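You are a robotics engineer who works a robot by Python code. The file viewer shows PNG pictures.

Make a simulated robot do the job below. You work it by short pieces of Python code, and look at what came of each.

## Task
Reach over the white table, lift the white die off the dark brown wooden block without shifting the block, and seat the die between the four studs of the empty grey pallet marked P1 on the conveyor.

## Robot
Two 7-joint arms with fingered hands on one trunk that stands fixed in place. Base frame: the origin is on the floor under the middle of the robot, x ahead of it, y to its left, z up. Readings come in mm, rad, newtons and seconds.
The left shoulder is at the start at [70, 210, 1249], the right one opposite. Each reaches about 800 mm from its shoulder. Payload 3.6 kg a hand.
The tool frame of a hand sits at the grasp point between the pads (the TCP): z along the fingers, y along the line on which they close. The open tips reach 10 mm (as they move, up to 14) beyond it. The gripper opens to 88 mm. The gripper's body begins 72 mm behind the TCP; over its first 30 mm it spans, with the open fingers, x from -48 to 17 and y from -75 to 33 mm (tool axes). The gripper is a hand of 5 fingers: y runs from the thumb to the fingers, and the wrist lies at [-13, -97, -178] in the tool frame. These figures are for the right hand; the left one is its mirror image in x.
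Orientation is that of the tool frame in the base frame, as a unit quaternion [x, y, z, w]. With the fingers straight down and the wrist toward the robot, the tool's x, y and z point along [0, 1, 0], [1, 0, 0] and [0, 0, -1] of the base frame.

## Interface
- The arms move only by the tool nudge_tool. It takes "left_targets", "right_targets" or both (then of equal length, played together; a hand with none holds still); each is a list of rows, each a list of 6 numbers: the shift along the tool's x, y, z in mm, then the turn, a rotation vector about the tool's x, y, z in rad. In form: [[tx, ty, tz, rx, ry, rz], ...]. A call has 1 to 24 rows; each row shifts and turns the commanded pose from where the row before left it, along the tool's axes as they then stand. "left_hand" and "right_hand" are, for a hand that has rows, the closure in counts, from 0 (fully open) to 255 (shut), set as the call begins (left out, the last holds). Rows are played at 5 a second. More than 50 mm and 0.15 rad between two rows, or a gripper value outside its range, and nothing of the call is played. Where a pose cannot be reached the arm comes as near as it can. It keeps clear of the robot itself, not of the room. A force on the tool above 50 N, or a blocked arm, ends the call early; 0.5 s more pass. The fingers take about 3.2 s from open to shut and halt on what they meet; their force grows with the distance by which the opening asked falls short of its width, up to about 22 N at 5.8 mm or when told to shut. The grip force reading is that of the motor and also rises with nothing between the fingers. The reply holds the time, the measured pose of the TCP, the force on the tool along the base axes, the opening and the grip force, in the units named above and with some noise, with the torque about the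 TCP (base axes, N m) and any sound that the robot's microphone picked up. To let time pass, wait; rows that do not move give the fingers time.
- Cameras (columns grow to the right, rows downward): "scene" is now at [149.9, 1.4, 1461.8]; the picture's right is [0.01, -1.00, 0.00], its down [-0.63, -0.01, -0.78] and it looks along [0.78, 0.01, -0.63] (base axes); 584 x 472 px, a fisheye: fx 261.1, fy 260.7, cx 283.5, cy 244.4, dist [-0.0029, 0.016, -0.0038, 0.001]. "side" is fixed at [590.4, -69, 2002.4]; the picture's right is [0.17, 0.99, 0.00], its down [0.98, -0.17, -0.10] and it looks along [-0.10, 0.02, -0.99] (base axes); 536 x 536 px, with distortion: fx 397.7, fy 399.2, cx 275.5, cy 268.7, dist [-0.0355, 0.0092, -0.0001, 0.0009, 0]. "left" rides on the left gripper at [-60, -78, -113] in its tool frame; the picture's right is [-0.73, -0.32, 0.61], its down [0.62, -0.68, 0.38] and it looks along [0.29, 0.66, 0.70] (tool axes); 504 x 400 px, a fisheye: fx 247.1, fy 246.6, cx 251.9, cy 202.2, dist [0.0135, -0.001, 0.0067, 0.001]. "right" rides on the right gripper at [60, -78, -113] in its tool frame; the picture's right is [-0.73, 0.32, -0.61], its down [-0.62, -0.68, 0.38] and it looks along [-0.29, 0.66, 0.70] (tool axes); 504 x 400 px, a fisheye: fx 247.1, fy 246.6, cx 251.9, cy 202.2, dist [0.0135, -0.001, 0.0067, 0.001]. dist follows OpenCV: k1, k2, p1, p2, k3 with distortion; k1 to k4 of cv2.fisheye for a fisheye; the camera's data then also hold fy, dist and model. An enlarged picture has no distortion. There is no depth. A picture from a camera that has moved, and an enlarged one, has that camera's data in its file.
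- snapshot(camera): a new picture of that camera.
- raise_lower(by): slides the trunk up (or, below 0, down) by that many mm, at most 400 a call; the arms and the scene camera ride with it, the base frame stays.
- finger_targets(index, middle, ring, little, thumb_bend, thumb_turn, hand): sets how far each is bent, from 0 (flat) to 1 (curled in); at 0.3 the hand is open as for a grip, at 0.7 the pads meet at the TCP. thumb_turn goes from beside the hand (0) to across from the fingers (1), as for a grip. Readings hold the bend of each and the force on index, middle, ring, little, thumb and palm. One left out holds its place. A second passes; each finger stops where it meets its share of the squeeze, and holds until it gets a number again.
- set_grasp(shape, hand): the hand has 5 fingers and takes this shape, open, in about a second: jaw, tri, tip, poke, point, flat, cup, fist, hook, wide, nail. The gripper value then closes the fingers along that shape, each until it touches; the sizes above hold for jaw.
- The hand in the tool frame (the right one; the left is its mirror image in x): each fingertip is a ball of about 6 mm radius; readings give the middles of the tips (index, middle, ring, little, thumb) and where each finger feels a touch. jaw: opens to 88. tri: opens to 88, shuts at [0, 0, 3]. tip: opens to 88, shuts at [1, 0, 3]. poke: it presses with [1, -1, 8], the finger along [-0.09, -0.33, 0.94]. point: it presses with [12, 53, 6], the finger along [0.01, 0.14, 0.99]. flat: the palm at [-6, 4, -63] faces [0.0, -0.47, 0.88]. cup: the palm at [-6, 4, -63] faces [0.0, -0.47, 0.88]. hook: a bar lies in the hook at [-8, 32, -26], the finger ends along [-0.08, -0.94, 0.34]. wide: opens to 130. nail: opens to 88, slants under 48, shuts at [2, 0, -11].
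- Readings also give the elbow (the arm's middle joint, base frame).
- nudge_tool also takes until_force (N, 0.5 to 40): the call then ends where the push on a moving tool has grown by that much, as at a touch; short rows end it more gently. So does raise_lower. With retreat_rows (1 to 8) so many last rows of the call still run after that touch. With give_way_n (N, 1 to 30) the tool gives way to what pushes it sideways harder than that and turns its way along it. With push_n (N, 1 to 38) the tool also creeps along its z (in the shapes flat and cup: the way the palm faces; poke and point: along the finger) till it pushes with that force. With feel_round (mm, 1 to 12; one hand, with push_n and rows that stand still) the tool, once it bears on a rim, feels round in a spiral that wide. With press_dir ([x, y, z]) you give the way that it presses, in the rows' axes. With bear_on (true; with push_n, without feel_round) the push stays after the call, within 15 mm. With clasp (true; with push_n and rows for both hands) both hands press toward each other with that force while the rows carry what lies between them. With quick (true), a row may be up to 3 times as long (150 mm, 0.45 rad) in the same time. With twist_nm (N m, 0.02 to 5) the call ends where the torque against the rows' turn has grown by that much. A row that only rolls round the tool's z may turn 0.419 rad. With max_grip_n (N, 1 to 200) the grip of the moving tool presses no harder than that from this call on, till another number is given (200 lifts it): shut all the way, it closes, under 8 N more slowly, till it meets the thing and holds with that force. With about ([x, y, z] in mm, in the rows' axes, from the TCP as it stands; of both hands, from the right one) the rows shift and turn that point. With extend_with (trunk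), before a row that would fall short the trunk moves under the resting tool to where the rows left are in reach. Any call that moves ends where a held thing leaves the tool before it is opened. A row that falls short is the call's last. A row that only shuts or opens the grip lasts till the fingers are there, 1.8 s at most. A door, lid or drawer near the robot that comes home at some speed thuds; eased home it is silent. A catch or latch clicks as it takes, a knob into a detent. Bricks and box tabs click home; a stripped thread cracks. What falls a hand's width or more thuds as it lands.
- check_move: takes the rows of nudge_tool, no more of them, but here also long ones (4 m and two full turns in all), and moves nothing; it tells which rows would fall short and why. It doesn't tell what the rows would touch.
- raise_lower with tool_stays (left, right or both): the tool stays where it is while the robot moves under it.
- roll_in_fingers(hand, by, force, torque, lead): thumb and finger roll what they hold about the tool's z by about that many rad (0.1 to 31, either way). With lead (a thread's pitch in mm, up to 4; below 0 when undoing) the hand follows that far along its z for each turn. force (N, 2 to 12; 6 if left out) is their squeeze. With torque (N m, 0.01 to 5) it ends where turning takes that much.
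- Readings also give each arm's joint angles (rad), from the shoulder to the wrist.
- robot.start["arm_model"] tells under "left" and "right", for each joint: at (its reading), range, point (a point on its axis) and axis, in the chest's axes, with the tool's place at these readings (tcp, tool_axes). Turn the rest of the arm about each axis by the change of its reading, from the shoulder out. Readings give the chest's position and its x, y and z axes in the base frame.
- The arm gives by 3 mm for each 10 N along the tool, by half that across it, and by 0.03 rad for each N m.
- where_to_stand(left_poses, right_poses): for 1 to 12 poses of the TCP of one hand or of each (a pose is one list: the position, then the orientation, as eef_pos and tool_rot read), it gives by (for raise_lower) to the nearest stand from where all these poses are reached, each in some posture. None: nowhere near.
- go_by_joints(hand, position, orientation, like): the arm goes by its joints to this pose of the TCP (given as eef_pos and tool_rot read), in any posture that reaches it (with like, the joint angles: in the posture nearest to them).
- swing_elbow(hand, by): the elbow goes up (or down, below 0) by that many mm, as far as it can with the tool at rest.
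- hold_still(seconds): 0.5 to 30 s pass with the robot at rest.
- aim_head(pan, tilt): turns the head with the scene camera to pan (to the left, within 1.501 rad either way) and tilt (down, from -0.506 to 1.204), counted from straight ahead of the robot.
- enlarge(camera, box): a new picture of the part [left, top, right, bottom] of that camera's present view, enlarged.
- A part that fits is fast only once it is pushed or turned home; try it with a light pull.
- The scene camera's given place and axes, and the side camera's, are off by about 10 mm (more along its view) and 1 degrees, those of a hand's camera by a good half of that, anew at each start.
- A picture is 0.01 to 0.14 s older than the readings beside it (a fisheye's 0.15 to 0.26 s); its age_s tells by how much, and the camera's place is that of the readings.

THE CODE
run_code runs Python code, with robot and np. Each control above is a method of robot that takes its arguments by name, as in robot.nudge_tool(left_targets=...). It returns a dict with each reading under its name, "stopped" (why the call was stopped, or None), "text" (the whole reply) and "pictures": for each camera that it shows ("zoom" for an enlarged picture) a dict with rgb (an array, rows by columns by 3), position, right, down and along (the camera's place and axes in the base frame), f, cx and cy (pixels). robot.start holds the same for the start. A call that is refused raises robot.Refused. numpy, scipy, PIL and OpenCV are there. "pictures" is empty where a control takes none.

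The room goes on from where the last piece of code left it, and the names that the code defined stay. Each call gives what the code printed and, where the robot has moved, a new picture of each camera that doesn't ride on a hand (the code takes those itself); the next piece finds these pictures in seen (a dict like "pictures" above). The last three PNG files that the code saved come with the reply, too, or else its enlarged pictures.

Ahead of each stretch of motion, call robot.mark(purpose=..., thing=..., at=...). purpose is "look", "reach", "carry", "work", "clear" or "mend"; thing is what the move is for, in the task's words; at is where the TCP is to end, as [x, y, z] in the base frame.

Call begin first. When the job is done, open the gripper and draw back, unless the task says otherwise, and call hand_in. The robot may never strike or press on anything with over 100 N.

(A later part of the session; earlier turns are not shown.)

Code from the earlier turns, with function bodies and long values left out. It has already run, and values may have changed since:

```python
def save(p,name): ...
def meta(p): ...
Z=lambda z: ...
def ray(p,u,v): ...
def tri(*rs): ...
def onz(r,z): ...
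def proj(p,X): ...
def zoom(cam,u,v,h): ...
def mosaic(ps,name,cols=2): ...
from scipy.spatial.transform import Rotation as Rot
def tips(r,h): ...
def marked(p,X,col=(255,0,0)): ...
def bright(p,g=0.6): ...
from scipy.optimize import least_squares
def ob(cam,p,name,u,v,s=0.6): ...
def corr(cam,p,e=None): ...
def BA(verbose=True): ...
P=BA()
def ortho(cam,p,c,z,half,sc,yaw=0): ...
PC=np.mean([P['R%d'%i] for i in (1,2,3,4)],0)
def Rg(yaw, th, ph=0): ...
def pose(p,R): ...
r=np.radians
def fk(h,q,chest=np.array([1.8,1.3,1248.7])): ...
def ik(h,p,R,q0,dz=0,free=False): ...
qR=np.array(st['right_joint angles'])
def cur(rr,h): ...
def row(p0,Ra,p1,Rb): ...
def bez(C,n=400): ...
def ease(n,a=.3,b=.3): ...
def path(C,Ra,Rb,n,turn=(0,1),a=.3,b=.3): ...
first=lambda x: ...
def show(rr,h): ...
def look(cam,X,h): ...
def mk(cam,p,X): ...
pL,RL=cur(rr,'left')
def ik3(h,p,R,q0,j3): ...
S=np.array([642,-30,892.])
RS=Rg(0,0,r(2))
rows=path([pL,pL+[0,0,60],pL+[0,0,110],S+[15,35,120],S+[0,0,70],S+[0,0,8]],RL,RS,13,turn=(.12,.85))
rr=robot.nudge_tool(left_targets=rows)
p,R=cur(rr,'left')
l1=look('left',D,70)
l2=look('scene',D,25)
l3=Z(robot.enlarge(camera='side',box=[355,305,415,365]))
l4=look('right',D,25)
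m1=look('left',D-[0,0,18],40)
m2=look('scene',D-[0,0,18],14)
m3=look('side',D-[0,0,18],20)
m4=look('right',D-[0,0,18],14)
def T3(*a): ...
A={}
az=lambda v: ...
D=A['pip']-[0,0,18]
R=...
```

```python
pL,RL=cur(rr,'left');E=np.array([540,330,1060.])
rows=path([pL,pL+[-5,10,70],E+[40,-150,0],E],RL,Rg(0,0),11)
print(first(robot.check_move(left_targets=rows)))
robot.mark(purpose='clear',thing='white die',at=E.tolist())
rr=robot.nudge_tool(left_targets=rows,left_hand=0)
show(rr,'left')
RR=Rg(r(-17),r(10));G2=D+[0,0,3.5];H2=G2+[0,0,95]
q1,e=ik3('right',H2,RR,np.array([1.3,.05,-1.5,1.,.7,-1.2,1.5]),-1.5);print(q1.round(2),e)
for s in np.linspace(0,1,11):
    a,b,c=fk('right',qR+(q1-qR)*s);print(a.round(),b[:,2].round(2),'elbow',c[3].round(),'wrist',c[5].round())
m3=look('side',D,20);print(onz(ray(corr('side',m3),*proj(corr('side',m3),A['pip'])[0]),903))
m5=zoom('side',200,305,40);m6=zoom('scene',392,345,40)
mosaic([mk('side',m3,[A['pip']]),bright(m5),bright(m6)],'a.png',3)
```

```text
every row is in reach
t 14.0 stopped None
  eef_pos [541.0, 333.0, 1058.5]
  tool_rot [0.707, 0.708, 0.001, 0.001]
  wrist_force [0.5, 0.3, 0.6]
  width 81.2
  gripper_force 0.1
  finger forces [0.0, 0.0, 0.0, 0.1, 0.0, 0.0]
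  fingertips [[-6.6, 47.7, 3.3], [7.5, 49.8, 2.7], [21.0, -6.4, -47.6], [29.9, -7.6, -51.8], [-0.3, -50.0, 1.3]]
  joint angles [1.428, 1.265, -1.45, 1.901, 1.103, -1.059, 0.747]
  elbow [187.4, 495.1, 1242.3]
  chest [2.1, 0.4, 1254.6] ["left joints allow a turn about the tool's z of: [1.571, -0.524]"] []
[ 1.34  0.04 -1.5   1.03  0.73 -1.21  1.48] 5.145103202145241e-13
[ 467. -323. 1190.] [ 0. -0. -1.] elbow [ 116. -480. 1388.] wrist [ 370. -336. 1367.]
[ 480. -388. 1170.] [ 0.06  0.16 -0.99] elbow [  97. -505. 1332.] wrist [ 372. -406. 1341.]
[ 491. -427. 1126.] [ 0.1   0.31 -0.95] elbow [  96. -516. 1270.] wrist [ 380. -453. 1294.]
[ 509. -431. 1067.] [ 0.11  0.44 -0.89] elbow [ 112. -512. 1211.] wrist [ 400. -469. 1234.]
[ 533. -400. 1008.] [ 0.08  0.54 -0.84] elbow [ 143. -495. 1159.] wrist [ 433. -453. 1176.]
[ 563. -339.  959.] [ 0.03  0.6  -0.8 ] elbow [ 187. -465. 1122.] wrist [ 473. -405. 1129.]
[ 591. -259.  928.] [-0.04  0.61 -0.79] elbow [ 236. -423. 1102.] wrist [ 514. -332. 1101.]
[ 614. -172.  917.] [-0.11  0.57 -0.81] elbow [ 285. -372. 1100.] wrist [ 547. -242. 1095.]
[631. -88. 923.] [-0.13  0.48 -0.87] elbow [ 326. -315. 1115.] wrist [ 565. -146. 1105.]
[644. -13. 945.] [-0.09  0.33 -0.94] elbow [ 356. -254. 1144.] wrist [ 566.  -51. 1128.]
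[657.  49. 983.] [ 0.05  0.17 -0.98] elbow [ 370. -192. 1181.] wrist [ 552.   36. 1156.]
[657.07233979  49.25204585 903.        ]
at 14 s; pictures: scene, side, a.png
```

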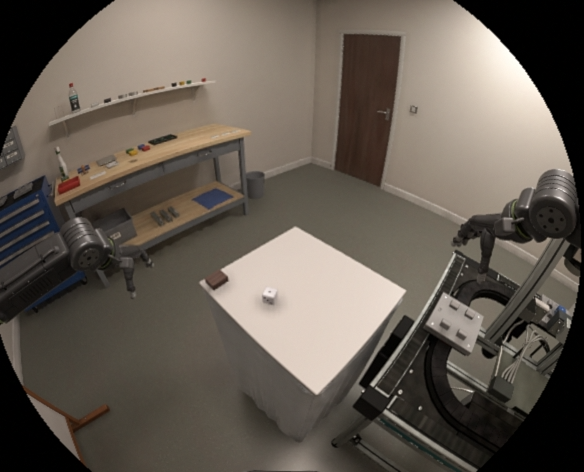

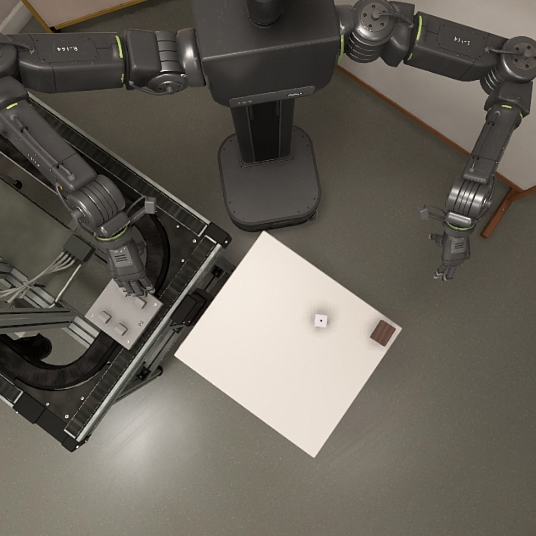

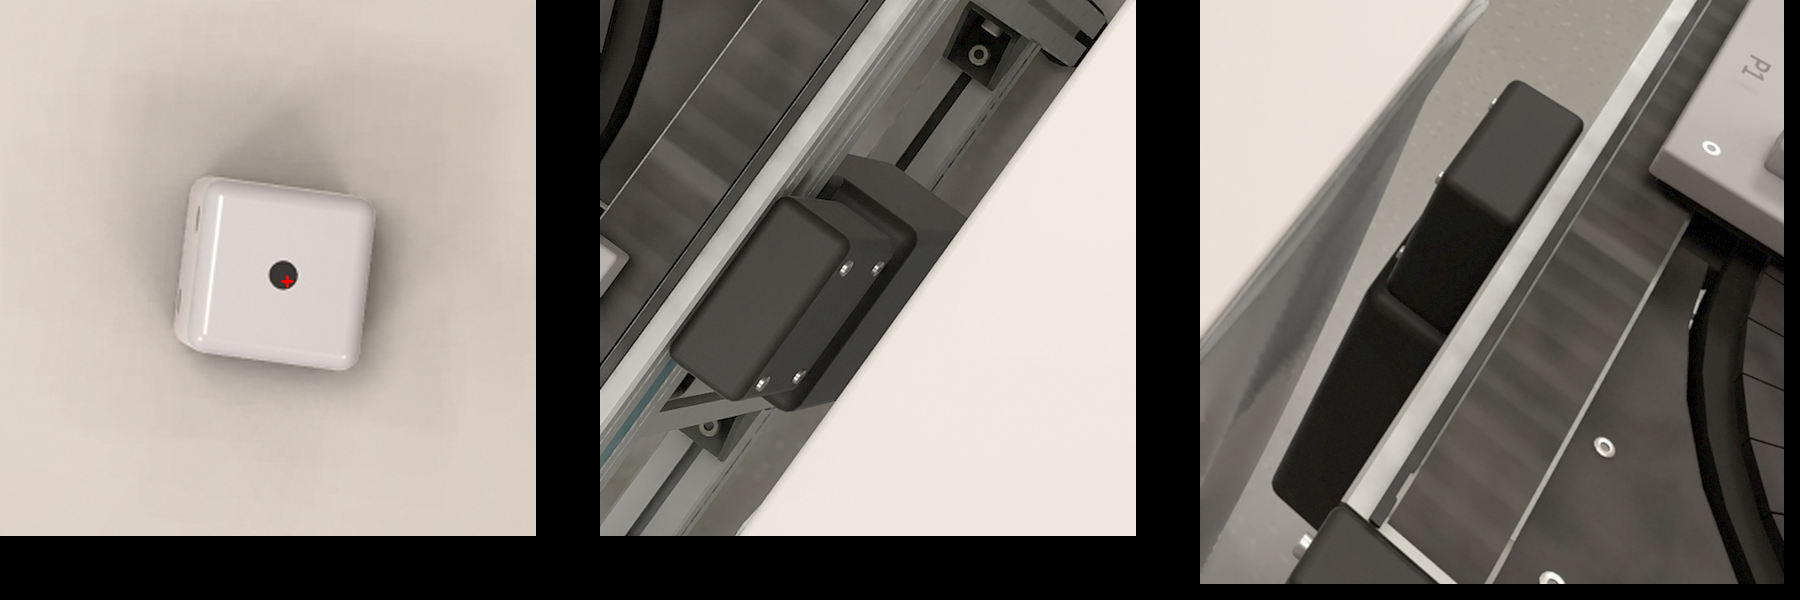

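```python
print('black box',T3(('side',m5,138,392),('scene',m6,316,86)),T3(('side',m5,190,203),('scene',m6,312,218)))
D=np.array([656.3,49.0,884.8]);G2=D+[0,0,3.5]
for M,y,th,ph in (([620,-100,1040],-12,7,0),([630,-60,1030],-14,8,0),([635,-30,1030],-15,9,0)):
  for j3 in (-1.3,-1.6):
    q1,e=ik3('right',np.array(M)-[0,0,5],Rg(r(y),r(th),r(ph)),np.array([1.3,.3,j3,1.3,.7,-1.2,1.3]),j3);print(M,q1.round(2),round(e,2))
    print('   ',[fk('right',qR+(q1-qR)*s)[0].round().tolist() for s in np.linspace(0,1,9)])
```

```text
black box (array([ 599.4, -352.2,  847.1]), [0.4, 0.4]) (array([ 521.4, -317.6,  851.1]), [1.3, 1.3])
[620, -100, 1040] [ 1.29  0.54 -1.3   1.59  0.76 -1.37  1.28] 0.0
    [[467.0, -323.0, 1190.0], [471.0, -382.0, 1170.0], [477.0, -412.0, 1131.0], [493.0, -407.0, 1085.0], [518.0, -372.0, 1044.0], [548.0, -313.0, 1016.0], [577.0, -242.0, 1006.0], [601.0, -168.0, 1013.0], [620.0, -100.0, 1035.0]]
[620, -100, 1040] [ 1.5   0.56 -1.6   1.59  0.91 -1.23  1.41] 0.0
    [[467.0, -323.0, 1190.0], [469.0, -382.0, 1168.0], [476.0, -405.0, 1127.0], [494.0, -392.0, 1080.0], [521.0, -348.0, 1041.0], [550.0, -282.0, 1016.0], [576.0, -211.0, 1008.0], [598.0, -147.0, 1015.0], [620.0, -100.0, 1035.0]]
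[630, -60, 1030] [ 1.28  0.41 -1.3   1.49  0.7  -1.38  1.33] 0.0
    [[467.0, -323.0, 1190.0], [473.0, -386.0, 1168.0], [482.0, -417.0, 1125.0], [500.0, -409.0, 1073.0], [529.0, -367.0, 1027.0], [561.0, -300.0, 997.0], [590.0, -218.0, 988.0], [613.0, -136.0, 998.0], [630.0, -60.0, 1025.0]]
[630, -60, 1030] [ 1.48  0.43 -1.6   1.49  0.88 -1.24  1.48] 0.0
    [[467.0, -323.0, 1190.0], [472.0, -385.0, 1166.0], [481.0, -409.0, 1120.0], [502.0, -392.0, 1067.0], [531.0, -339.0, 1024.0], [562.0, -265.0, 998.0], [588.0, -185.0, 991.0], [609.0, -114.0, 1000.0], [630.0, -60.0, 1025.0]]
[635, -30, 1030] [ 1.28  0.32 -1.3   1.41  0.68 -1.39  1.37] 0.0
    [[467.0, -323.0, 1190.0], [475.0, -389.0, 1168.0], [485.0, -420.0, 1121.0], [506.0, -410.0, 1066.0], [536.0, -362.0, 1017.0], [570.0, -288.0, 988.0], [600.0, -199.0, 980.0], [621.0, -111.0, 994.0], [635.0, -30.0, 1025.0]]
[635, -30, 1030] [ 1.48  0.34 -1.6   1.41  0.87 -1.25  1.52] 0.0
    [[467.0, -323.0, 1190.0], [473.0, -387.0, 1165.0], [484.0, -410.0, 1116.0], [507.0, -390.0, 1060.0], [538.0, -332.0, 1015.0], [570.0, -251.0, 990.0], [595.0, -164.0, 985.0], [615.0, -88.0, 997.0], [635.0, -30.0, 1025.0]]
at 14 s; pictures: none, as the robot has not moved
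```

```python
M=np.array([630,-60,1030.]);RM=Rg(r(-14),r(8))
q1,e=ik3('right',M-[0,0,5],RM,np.array([1.3,.3,-1.6,1.3,.7,-1.2,1.3]),-1.6)
robot.mark(purpose='mend',thing='white die',at=G2.tolist())
rr=robot.set_grasp(shape='tri',hand='right')
rr=robot.go_by_joints(hand='right',position=M.tolist(),orientation=Rot.from_matrix(RM).as_quat().tolist(),like=q1.tolist())
show(rr,'right')
p0,Ra=cur(rr,'right')
C=[p0,p0+[15,65,0],G2+[0,0,130],G2+[0,0,80],G2+[0,0,40],G2]
print(bez(C,12).round())
rows=path(C,Ra,RR,10,turn=(0,.6),b=.5)
print(robot.check_move(right_targets=rows)['text'])
```

```text
t 18.8 stopped None
  eef_pos [630.3, -60.4, 1028.9]
  tool_rot [0.787, 0.614, 0.054, -0.044]
  wrist_force [-0.2, 1.0, 0.5]
  width 86.3
  gripper_force 0.2
  finger forces [0.0, 0.0, 0.1, 0.1, 0.1, 0.0]
  fingertips [[7.1, 48.3, 2.0], [-6.9, 50.3, 3.4], [-20.8, -6.0, -46.4], [-30.2, -7.1, -52.5], [0.2, -50.7, 0.4]]
  joint angles [1.443, 0.44, -1.527, 1.508, 0.845, -1.288, 1.454]
  elbow [358.1, -315.3, 1215.9]
  chest [4.5, 0.6, 1249.5] [] []
[[ 630.  -60. 1029.]
 [ 637.  -33. 1028.]
 [ 642.   -9. 1024.]
 [ 647.   10. 1017.]
 [ 650.   24. 1007.]
 [ 653.   35.  994.]
 [ 655.   42.  979.]
 [ 656.   46.  962.]
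 [ 656.   48.  943.]
 [ 656.   49.  925.]
 [ 656.   49.  907.]
 [ 656.   49.  888.]]
every row is in reach
right fingertips at the last pose, as now bent (base frame): [[705.0, 42.0, 889.0], [702.0, 29.0, 885.0], [642.0, 24.0, 931.0], [638.0, 14.0, 935.0], [609.0, 64.0, 888.0]]
at 19 s; pictures: scene, side
```

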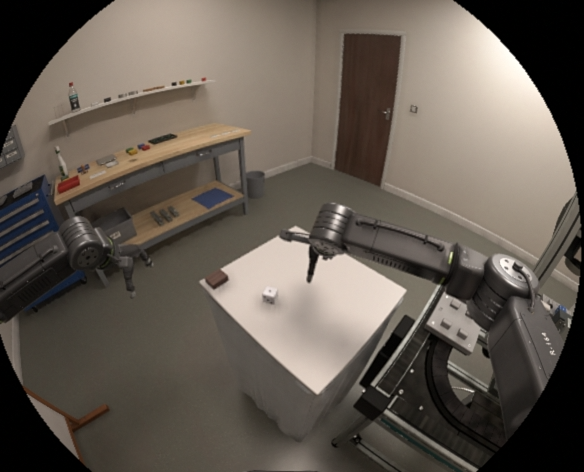

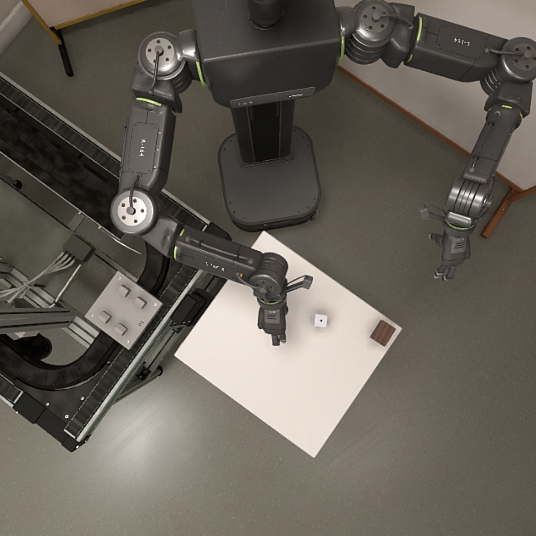

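```python
G2=D+[0,0,2.5]
C=[p0,p0+[15,65,0],G2+[0,0,130],G2+[0,0,80],G2+[0,0,40],G2]
rows=path(C,Ra,RR,10,turn=(0,.6),b=.5)
rr=robot.nudge_tool(right_targets=rows,right_hand=95)
show(rr,'right')
p,R=cur(rr,'right');print('die in tool',(R.T@(D-p)).round(1))
def views(D,name='a.png',X=None):
    l=[look('right',D,70),look('scene',D,22),look('side',D,28),look('left',D,22)]
    if X is not None: mosaic([mk(c,q,X) for c,q in zip(('right','scene','side','left'),l)],name)
    else: mosaic(l,name)
    return l
V=views(D,X=np.r_[tips(rr,'right')[[0,1,4]],[D+[0,0,18]]])
```

```text
t 23.3 stopped None
  eef_pos [656.0, 49.5, 888.0]
  tool_rot [0.8, 0.593, 0.07, -0.05]
  wrist_force [0.6, -0.2, -0.4]
  width 56.2
  gripper_force 0.1
  finger forces [0.0, 0.0, 0.1, 0.0, 0.1, 0.0]
  fingertips [[7.8, 33.0, 4.0], [-7.3, 33.0, 2.8], [-20.8, -6.0, -46.4], [-30.3, -6.8, -51.4], [0.3, -34.3, 3.3]]
  joint angles [1.232, -0.033, -1.649, 0.848, 0.691, -1.007, 1.559]
  elbow [357.9, -172.7, 1148.7]
  chest [3.3, 2.3, 1250.3] ["right joints allow a turn about the tool's z of: [0.349, -0.698]"] []
die in tool [-0.9  0.4  3.1]
at 24 s; pictures: scene, side, a.png
```

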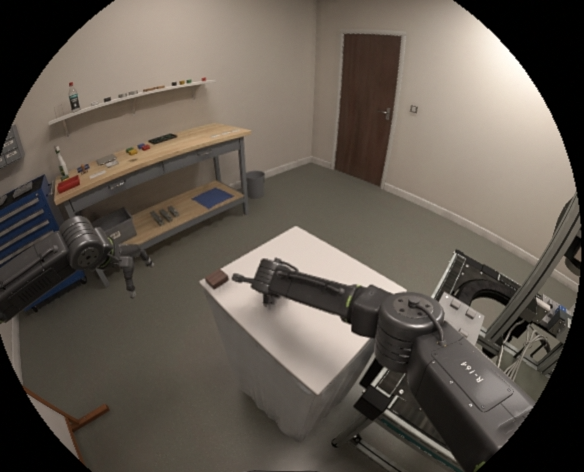

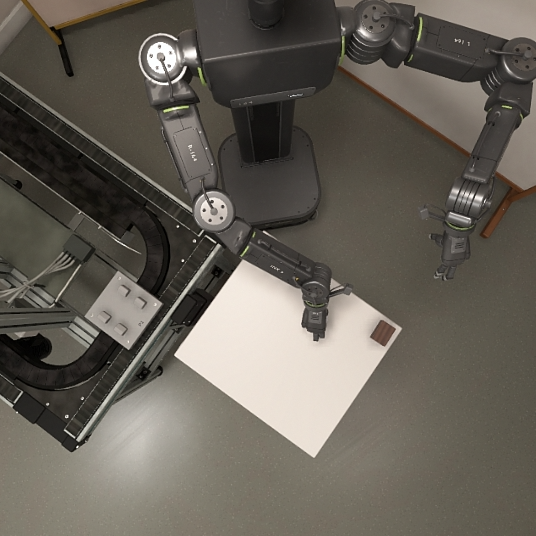

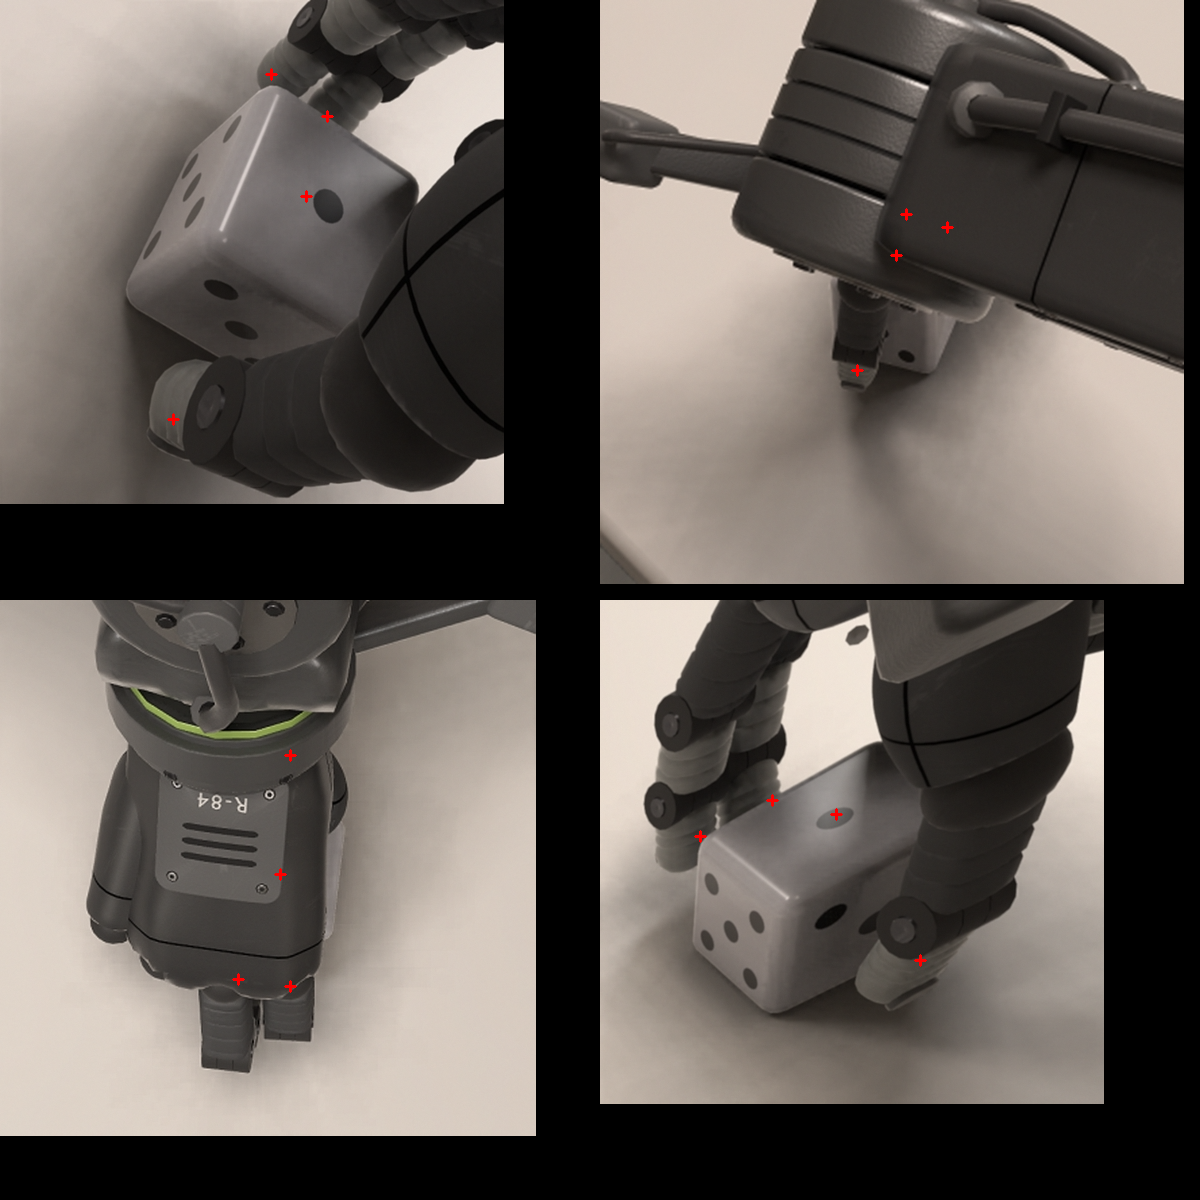

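```python
# die frame: x away from the 3-face, y toward the 5-face, z toward the 1-face
PIPS={'1':(0,0,18),'3a':(-18,9,9),'3m':(-18,0,0),'3b':(-18,-9,-9),'2a':(-9,-18,9),'2b':(9,-18,-9),'5m':(0,18,0),'5nt':(-9,18,9),'5ft':(9,18,9),'5nb':(-9,18,-9),'5fb':(9,18,-9)}
def diepose(obs,D0,yaw0):
    rs=[(ray(corr(c,p),u,v),np.array(PIPS[n],float)) for c,p,n,u,v in obs]
    def f(x):
        R=Rot.from_rotvec(x[3:]);return np.concatenate([np.cross(x[:3]+R.apply(X)-o,d) for (o,d),X in rs])
    s=least_squares(f,np.r_[D0,0,0,yaw0]);return s.x[:3],Rot.from_rotvec(s.x[3:]),np.abs(s.fun).max()
c,Rd,e=diepose([('right',V[0],n,u,v) for n,u,v in (('1',328,206),('3a',221,289),('3m',241,329),('5nt',194,212),('5ft',232,129),('5m',191,188),('5nb',152,247),('5fb',190,165))],D,r(-17))
print(c.round(1),Rd.as_euler('ZYX',degrees=True).round(1),e,'in tool',(R.T@(c-p)).round(1))
d0=onz(ray(corr('right',V[0]),328,206),902.8)-[0,0,18];print('by height',(R.T@(d0-p)).round(1))
print('scene p3b',onz(ray(corr('scene',V[1]),306,356),876).round(1),A['p3b'])
print('thumb',T3(('scene',V[1],257,373),('left',V[3],292,371)),tips(rr,'right')[4].round(1))
```

```text
[655.8  44.8 884.8] [-16.9   0.   -0.1] 0.2675597442259985 in tool [-5.1  1.2  2.3]
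by height [-5.1  1.2  2.4]
scene p3b [636.4  45.4 876. ] [637.   45.8 876. ]
thumb (array([627.8,  60.6, 879.1]), [0.7, 0.7]) [623.4  60.3 884.7]
at 24 s; pictures: none, as the robot has not moved
```

```python
rr=robot.nudge_tool(right_targets=[[-3,0,0,0,0,0]]+[[0]*6]*6,right_hand=255)
show(rr,'right')
p,R=cur(rr,'right')
V=views(D)
BOX=None
```

```text
t 27.6 stopped None
  eef_pos [655.7, 47.1, 887.9]
  tool_rot [0.8, 0.593, 0.07, -0.05]
  wrist_force [0.2, -0.3, -0.3]
  width 25.9
  gripper_force 21.5
  finger forces [10.7, 11.1, 0.1, 0.0, 21.8, 0.0]
  fingertips [[6.6, 19.3, 3.2], [-7.6, 18.7, 3.4], [-21.3, -5.2, -49.8], [-30.2, -6.6, -54.5], [0.0, -22.5, 3.0]]
  joint angles [1.23, -0.021, -1.649, 0.866, 0.686, -1.009, 1.566]
  elbow [359.5, -174.3, 1147.2]
  chest [3.4, 2.3, 1250.2] ["right joints allow a turn about the tool's z of: [0.349, -0.698]"] [('right_touch', [[7.0, 15.8, 3.0], [-6.6, 15.8, 3.5], None, None, [0.0, -19.8, 2.9]])]
at 28 s; pictures: scene, side, a.png
```

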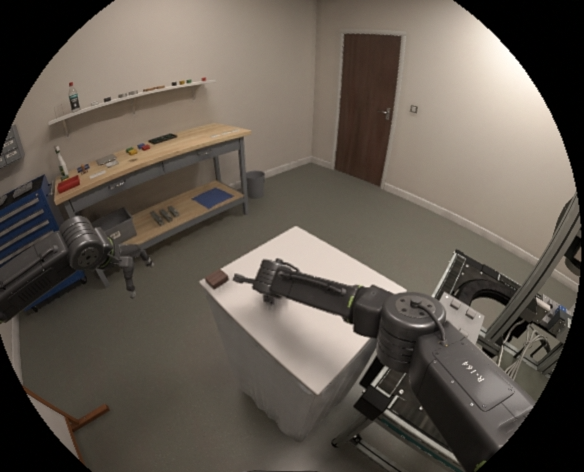

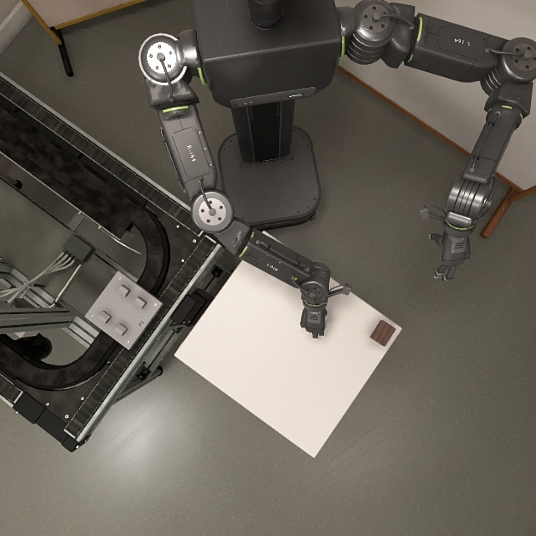

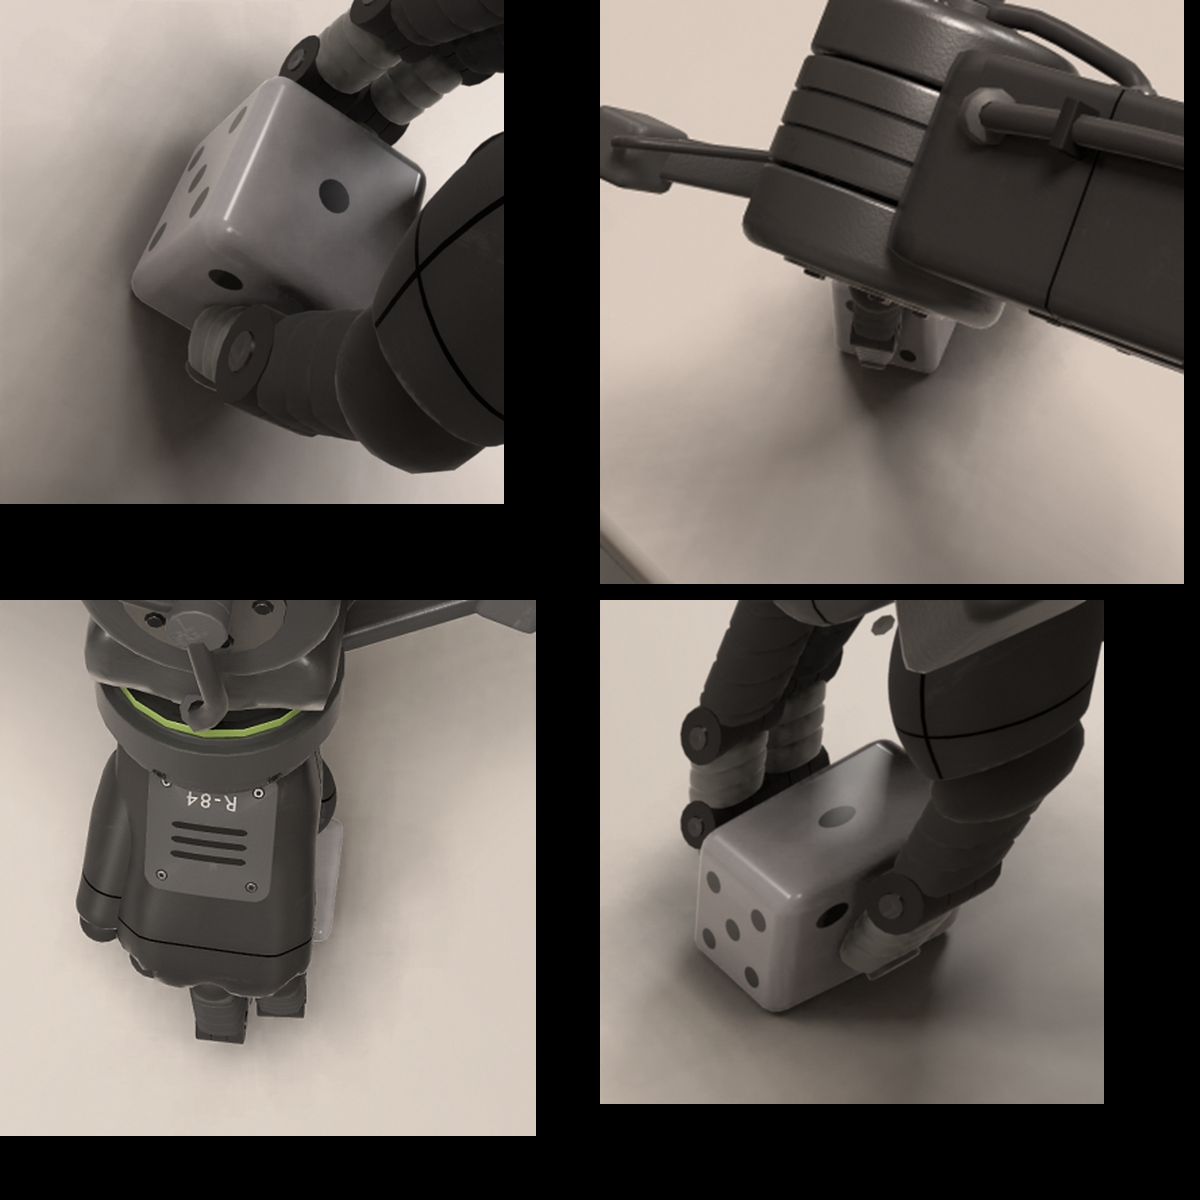

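```python
pr=robot.snapshot(camera='right')['pictures']['right'];UV=proj(corr('right',pr),D)[0]
inh=lambda:zoom('right',UV[0],UV[1],70)
i0=inh();pG,RGr=cur(rr,'right')
robot.mark(purpose='carry',thing='white die',at=(PC+[0,0,21]).tolist())
rr=robot.nudge_tool(right_targets=path([pG,pG+[0,0,25]],RGr,RGr,4))
show(rr,'right');i1=inh()
import time;time.sleep(2);i2=inh();print(robot.snapshot(camera='right')['text'])
mosaic([i0,i1,i2,look('left',D+[0,0,15],22)],'a.png')
```

```text
t 31.5 stopped None
  eef_pos [657.0, 47.1, 912.9]
  tool_rot [0.801, 0.593, 0.07, -0.051]
  wrist_force [0.5, -0.3, -0.3]
  width 24.1
  gripper_force 21.9
  finger forces [11.3, 10.6, 0.0, 0.0, 22.0, 0.0]
  fingertips [[7.9, 19.1, 3.9], [-7.6, 18.7, 3.4], [-22.0, -3.8, -55.1], [-31.1, -4.9, -58.7], [0.0, -22.5, 3.0]]
  joint angles [1.267, 0.009, -1.625, 0.941, 0.7, -1.068, 1.56]
  elbow [360.8, -181.2, 1156.2]
  chest [3.4, 2.3, 1250.2] ["right joints allow a turn about the tool's z of: [0.524, -0.873]"] [('right_touch', [[7.8, 16.0, 3.9], [-7.0, 16.3, 3.0], None, None, [0.5, -20.3, 3.2]])]
taken
at 34 s; pictures: scene, side, a.png
```

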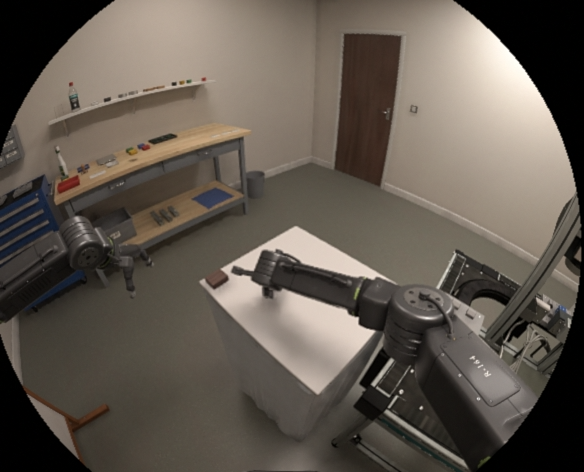

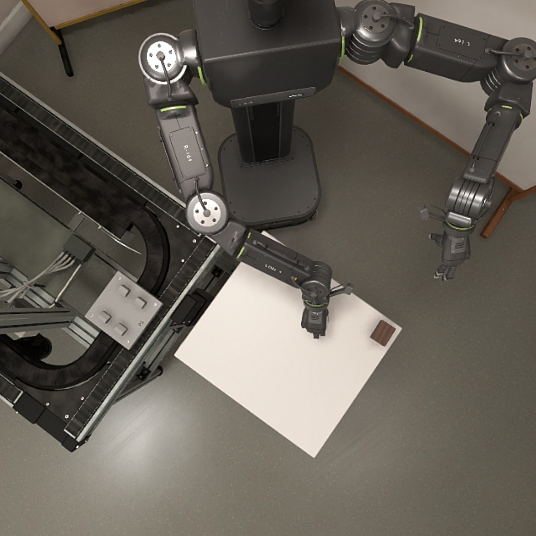

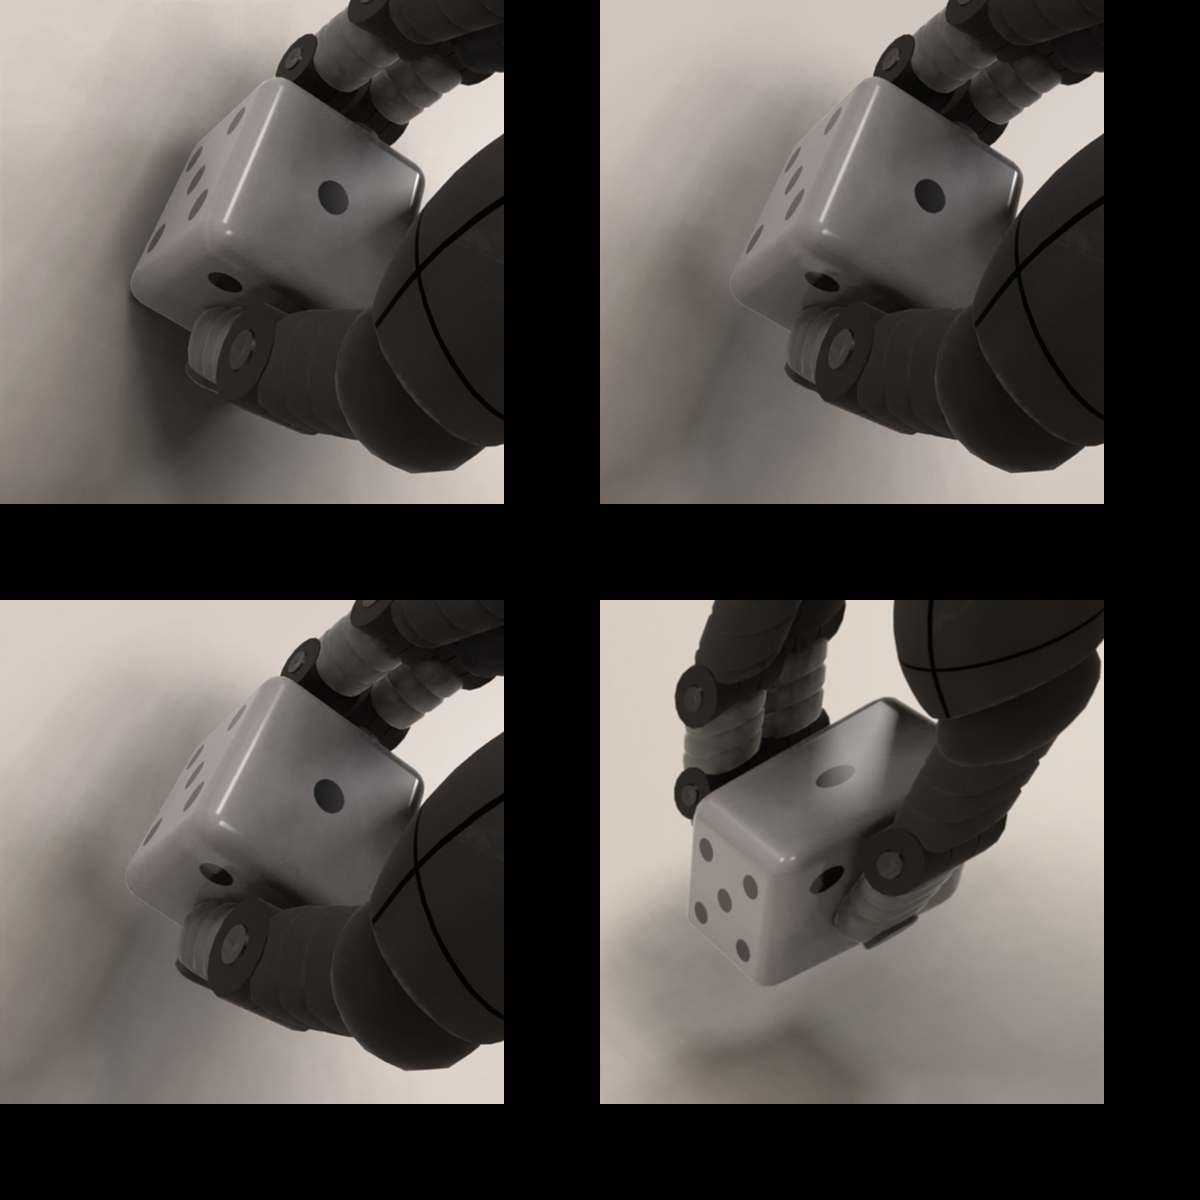

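```python
i3=inh()
rr=robot.hold_still(seconds=0.5);show(rr,'right');print(rr['right_bend']);i4=inh()
mosaic([i1,i2,i3,i4],'a.png')
```

```text
t 36.2 stopped None
  eef_pos [657.2, 47.3, 913.1]
  tool_rot [0.801, 0.593, 0.07, -0.051]
  wrist_force [0.8, -0.5, 0.4]
  width 22.7
  gripper_force 22.0
  finger forces [11.2, 11.2, 0.0, 0.1, 22.4, 0.1]
  fingertips [[6.9, 18.3, 3.8], [-5.6, 18.4, 3.6], [-22.0, -3.8, -55.1], [-31.1, -4.9, -58.7], [0.0, -22.5, 3.0]]
  joint angles [1.267, 0.009, -1.623, 0.941, 0.7, -1.068, 1.56]
  elbow [360.8, -181.2, 1156.2]
  chest [3.4, 2.3, 1250.2] [] [('right_touch', [[7.8, 16.0, 3.7], [-6.5, 15.4, 4.1], None, None, [0.3, -20.1, 3.3]])]
[0.58, 0.57, 1.0, 1.0, 0.55, 1.0]
at 36 s; pictures: scene, side, a.png
```

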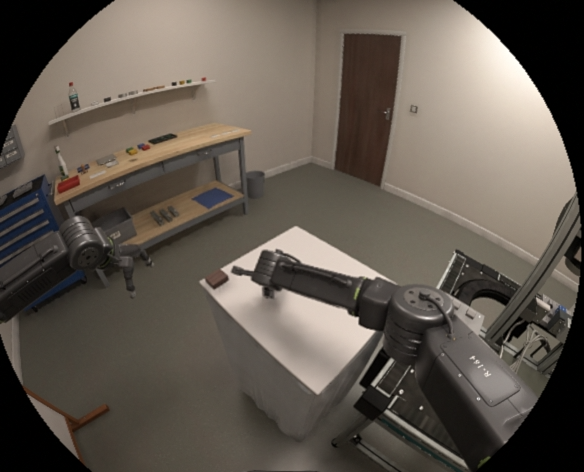

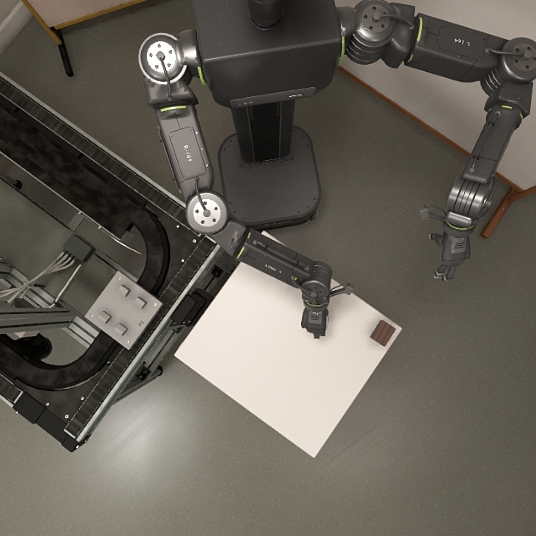

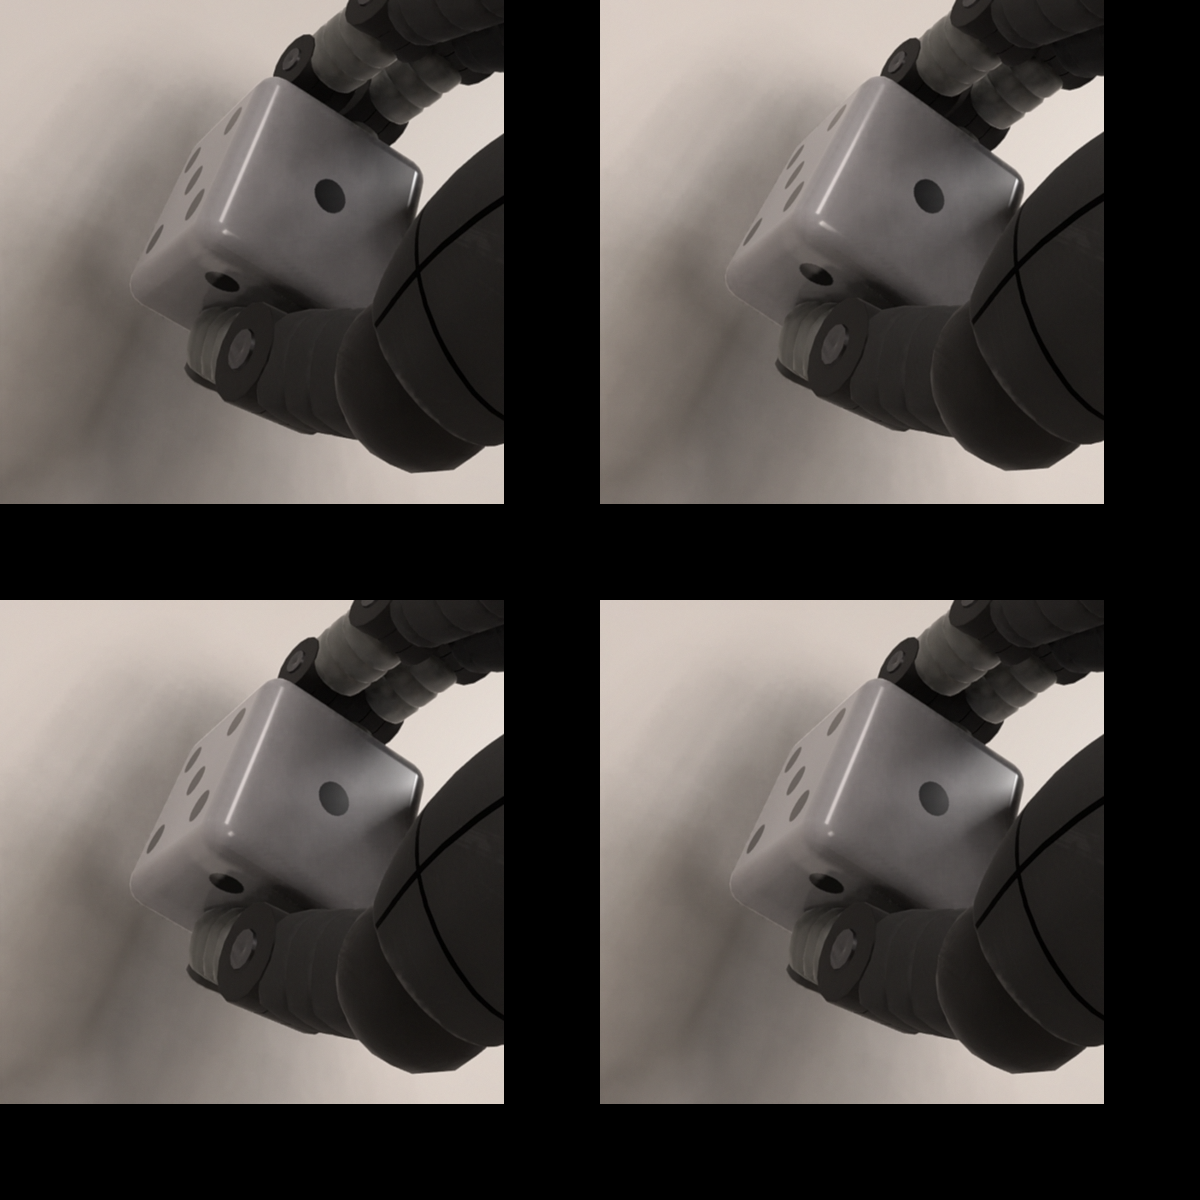

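```python
p0,Ra=cur(rr,'right')
c,Rd,e=diepose([('right',i4,n,u,v) for n,u,v in (('1',334,198),('3a',226,283),('5nt',199,206),('5ft',236,121),('5m',196,181),('5nb',156,240),('5fb',193,159))],D+[0,0,25],r(-17))
print(c.round(1),Rd.as_euler('ZYX',degrees=True).round(1),e,'in tool',(Ra.T@(c-p0)).round(1))
OFF=np.array([-1.5,-2,3.]);RP=Rg(r(-45),r(10))
GP=PC+[0,0,18]-RP@OFF;HP=GP+[0,0,22]
C=[p0,p0+[0,-30,55],[620,-250,975],HP+[5,20,60],HP]
print(bez(C,12).round())
rows=path(C,Ra,RP,20,turn=(.05,.9),a=.3,b=.4)
ck=robot.check_move(right_targets=rows+[row(HP,RP,GP-[0,0,4],RP)]);print(ck['text'])
if first(ck)=='every row is in reach':
    robot.mark(purpose='carry',thing='white die',at=GP.tolist())
    rr=robot.nudge_tool(right_targets=rows);show(rr,'right');print(HP)
    i5=inh();w=zoom('right',UV[0]-20,UV[1],140)
    V=[i5,w,look('scene',PC+[0,0,15],34),look('side',PC,48)]
    mosaic([bright(v,.8) for v in V],'a.png')
```

```text
[656.   46.8 911.9] [-15.9   0.1   0.6] 0.060475285751138586 in tool [-1. -1.  1.]
[[ 657.   47.  913.]
 [ 655.   25.  931.]
 [ 650.  -15.  945.]
 [ 641.  -69.  956.]
 [ 629. -133.  964.]
 [ 615. -202.  970.]
 [ 599. -271.  974.]
 [ 582. -337.  974.]
 [ 566. -397.  972.]
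 [ 552. -445.  965.]
 [ 541. -479.  954.]
 [ 536. -496.  936.]]
every row is in reach
right fingertips at the last pose, as now bent (base frame): [[554.0, -505.0, 906.0], [544.0, -516.0, 903.0], [510.0, -516.0, 959.0], [503.0, -523.0, 961.0], [520.0, -480.0, 906.0]]
t 43.4 stopped None
  eef_pos [535.1, -497.6, 933.5]
  tool_rot [0.921, 0.38, 0.081, -0.034]
  wrist_force [0.1, -0.1, -0.5]
  width 23.6
  gripper_force 21.9
  finger forces [11.5, 10.6, 0.0, 0.0, 22.3, 0.0]
  fingertips [[6.9, 18.3, 3.8], [-7.5, 18.6, 5.0], [-22.0, -3.8, -55.1], [-31.1, -4.9, -58.7], [-1.0, -22.4, 3.1]]
  joint angles [1.218, 1.335, -1.593, 1.58, 0.82, -0.829, 1.47]
  elbow [165.5, -502.8, 1214.5]
  chest [4.6, -0.1, 1249.2] ["right joints allow a turn about the tool's z of: [1.571, -0.524]"] [('right_touch', [[7.0, 16.5, 3.8], [-8.2, 15.5, 3.9], None, None, [-0.8, -21.1, 2.7]])]
[ 536.30569401 -496.4580947   935.54677739]
Traceback (most recent call last):
  File "code30", line 14, in <module>
    i5=inh();w=zoom('right',UV[0]-20,UV[1],140)
               ~~~~^^^^^^^^^^^^^^^^^^^^^^^^^^^^
  File "code4", line 9, in zoom
    def zoom(cam,u,v,h): return Z(robot.enlarge(camera=cam,box=[int(u-h),int(v-h),int(u+h),int(v+h)]))
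                                  ~~~~~~~~~~~~~^^^^^^^^^^^^^^^^^^^^^^^^^^^^^^^^^^^^^^^^^^^^^^^^^^^^^^
Refused: 401 is not a number from 0 to 400
at 44 s; pictures: scene, side, 237_zoom.png
```

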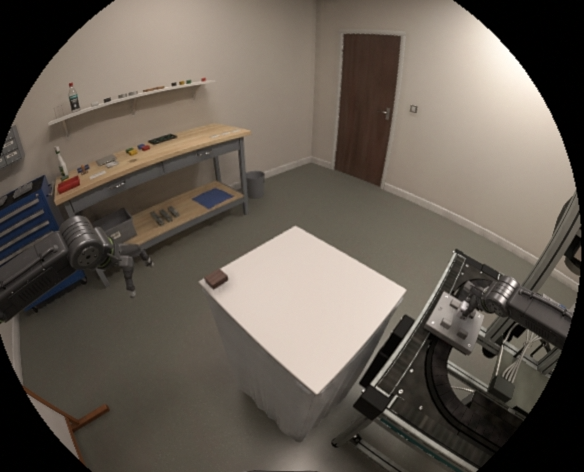

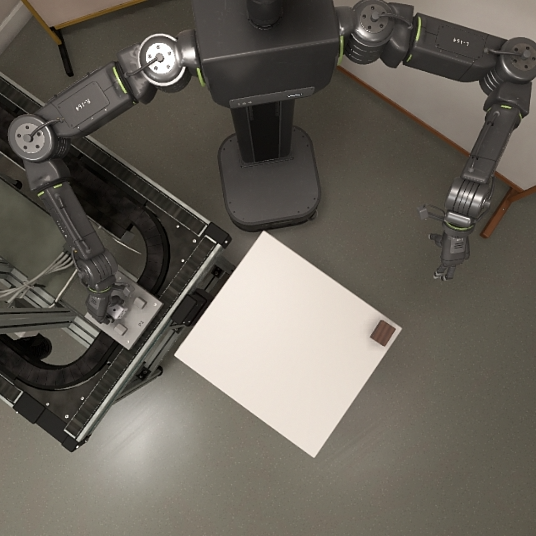

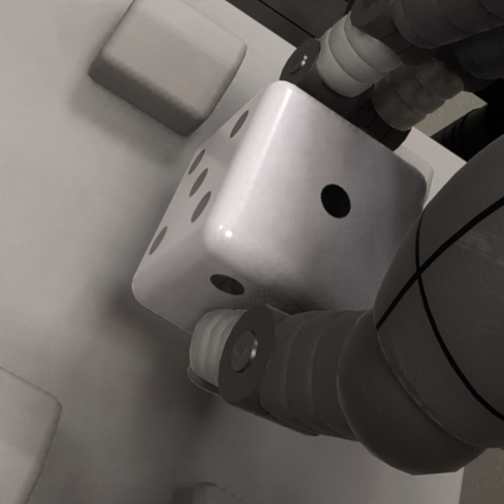

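```python
V=[i5,zoom('right',UV[0]-20,260,135),look('scene',PC+[0,0,15],32),look('side',PC,45)]
X=[P['R%d'%i] for i in (1,2,3,4)]
mosaic([mk(c,bright(v,.8),X) for c,v in zip(('right','right','scene','side'),V)],'a.png')
p0,Ra=cur(rr,'right')
c,Rd,e=diepose([('right',i5,n,u,v) for n,u,v in (('1',336,201),('3a',227,284),('5nt',201,207),('5ft',239,124),('5m',199,182),('5nb',158,241),('5fb',196,162))],p0,r(-45))
print(c.round(1),Rd.as_euler('ZYX',degrees=True).round(1),e,'in tool',(Ra.T@(c-p0)).round(1))
```

```text
[ 534.6 -499.2  932.9] [-45.2   0.6   0.8] 0.11166742605772839 in tool [-1.5  0.8  0.3]
at 46 s; pictures: a.png
```

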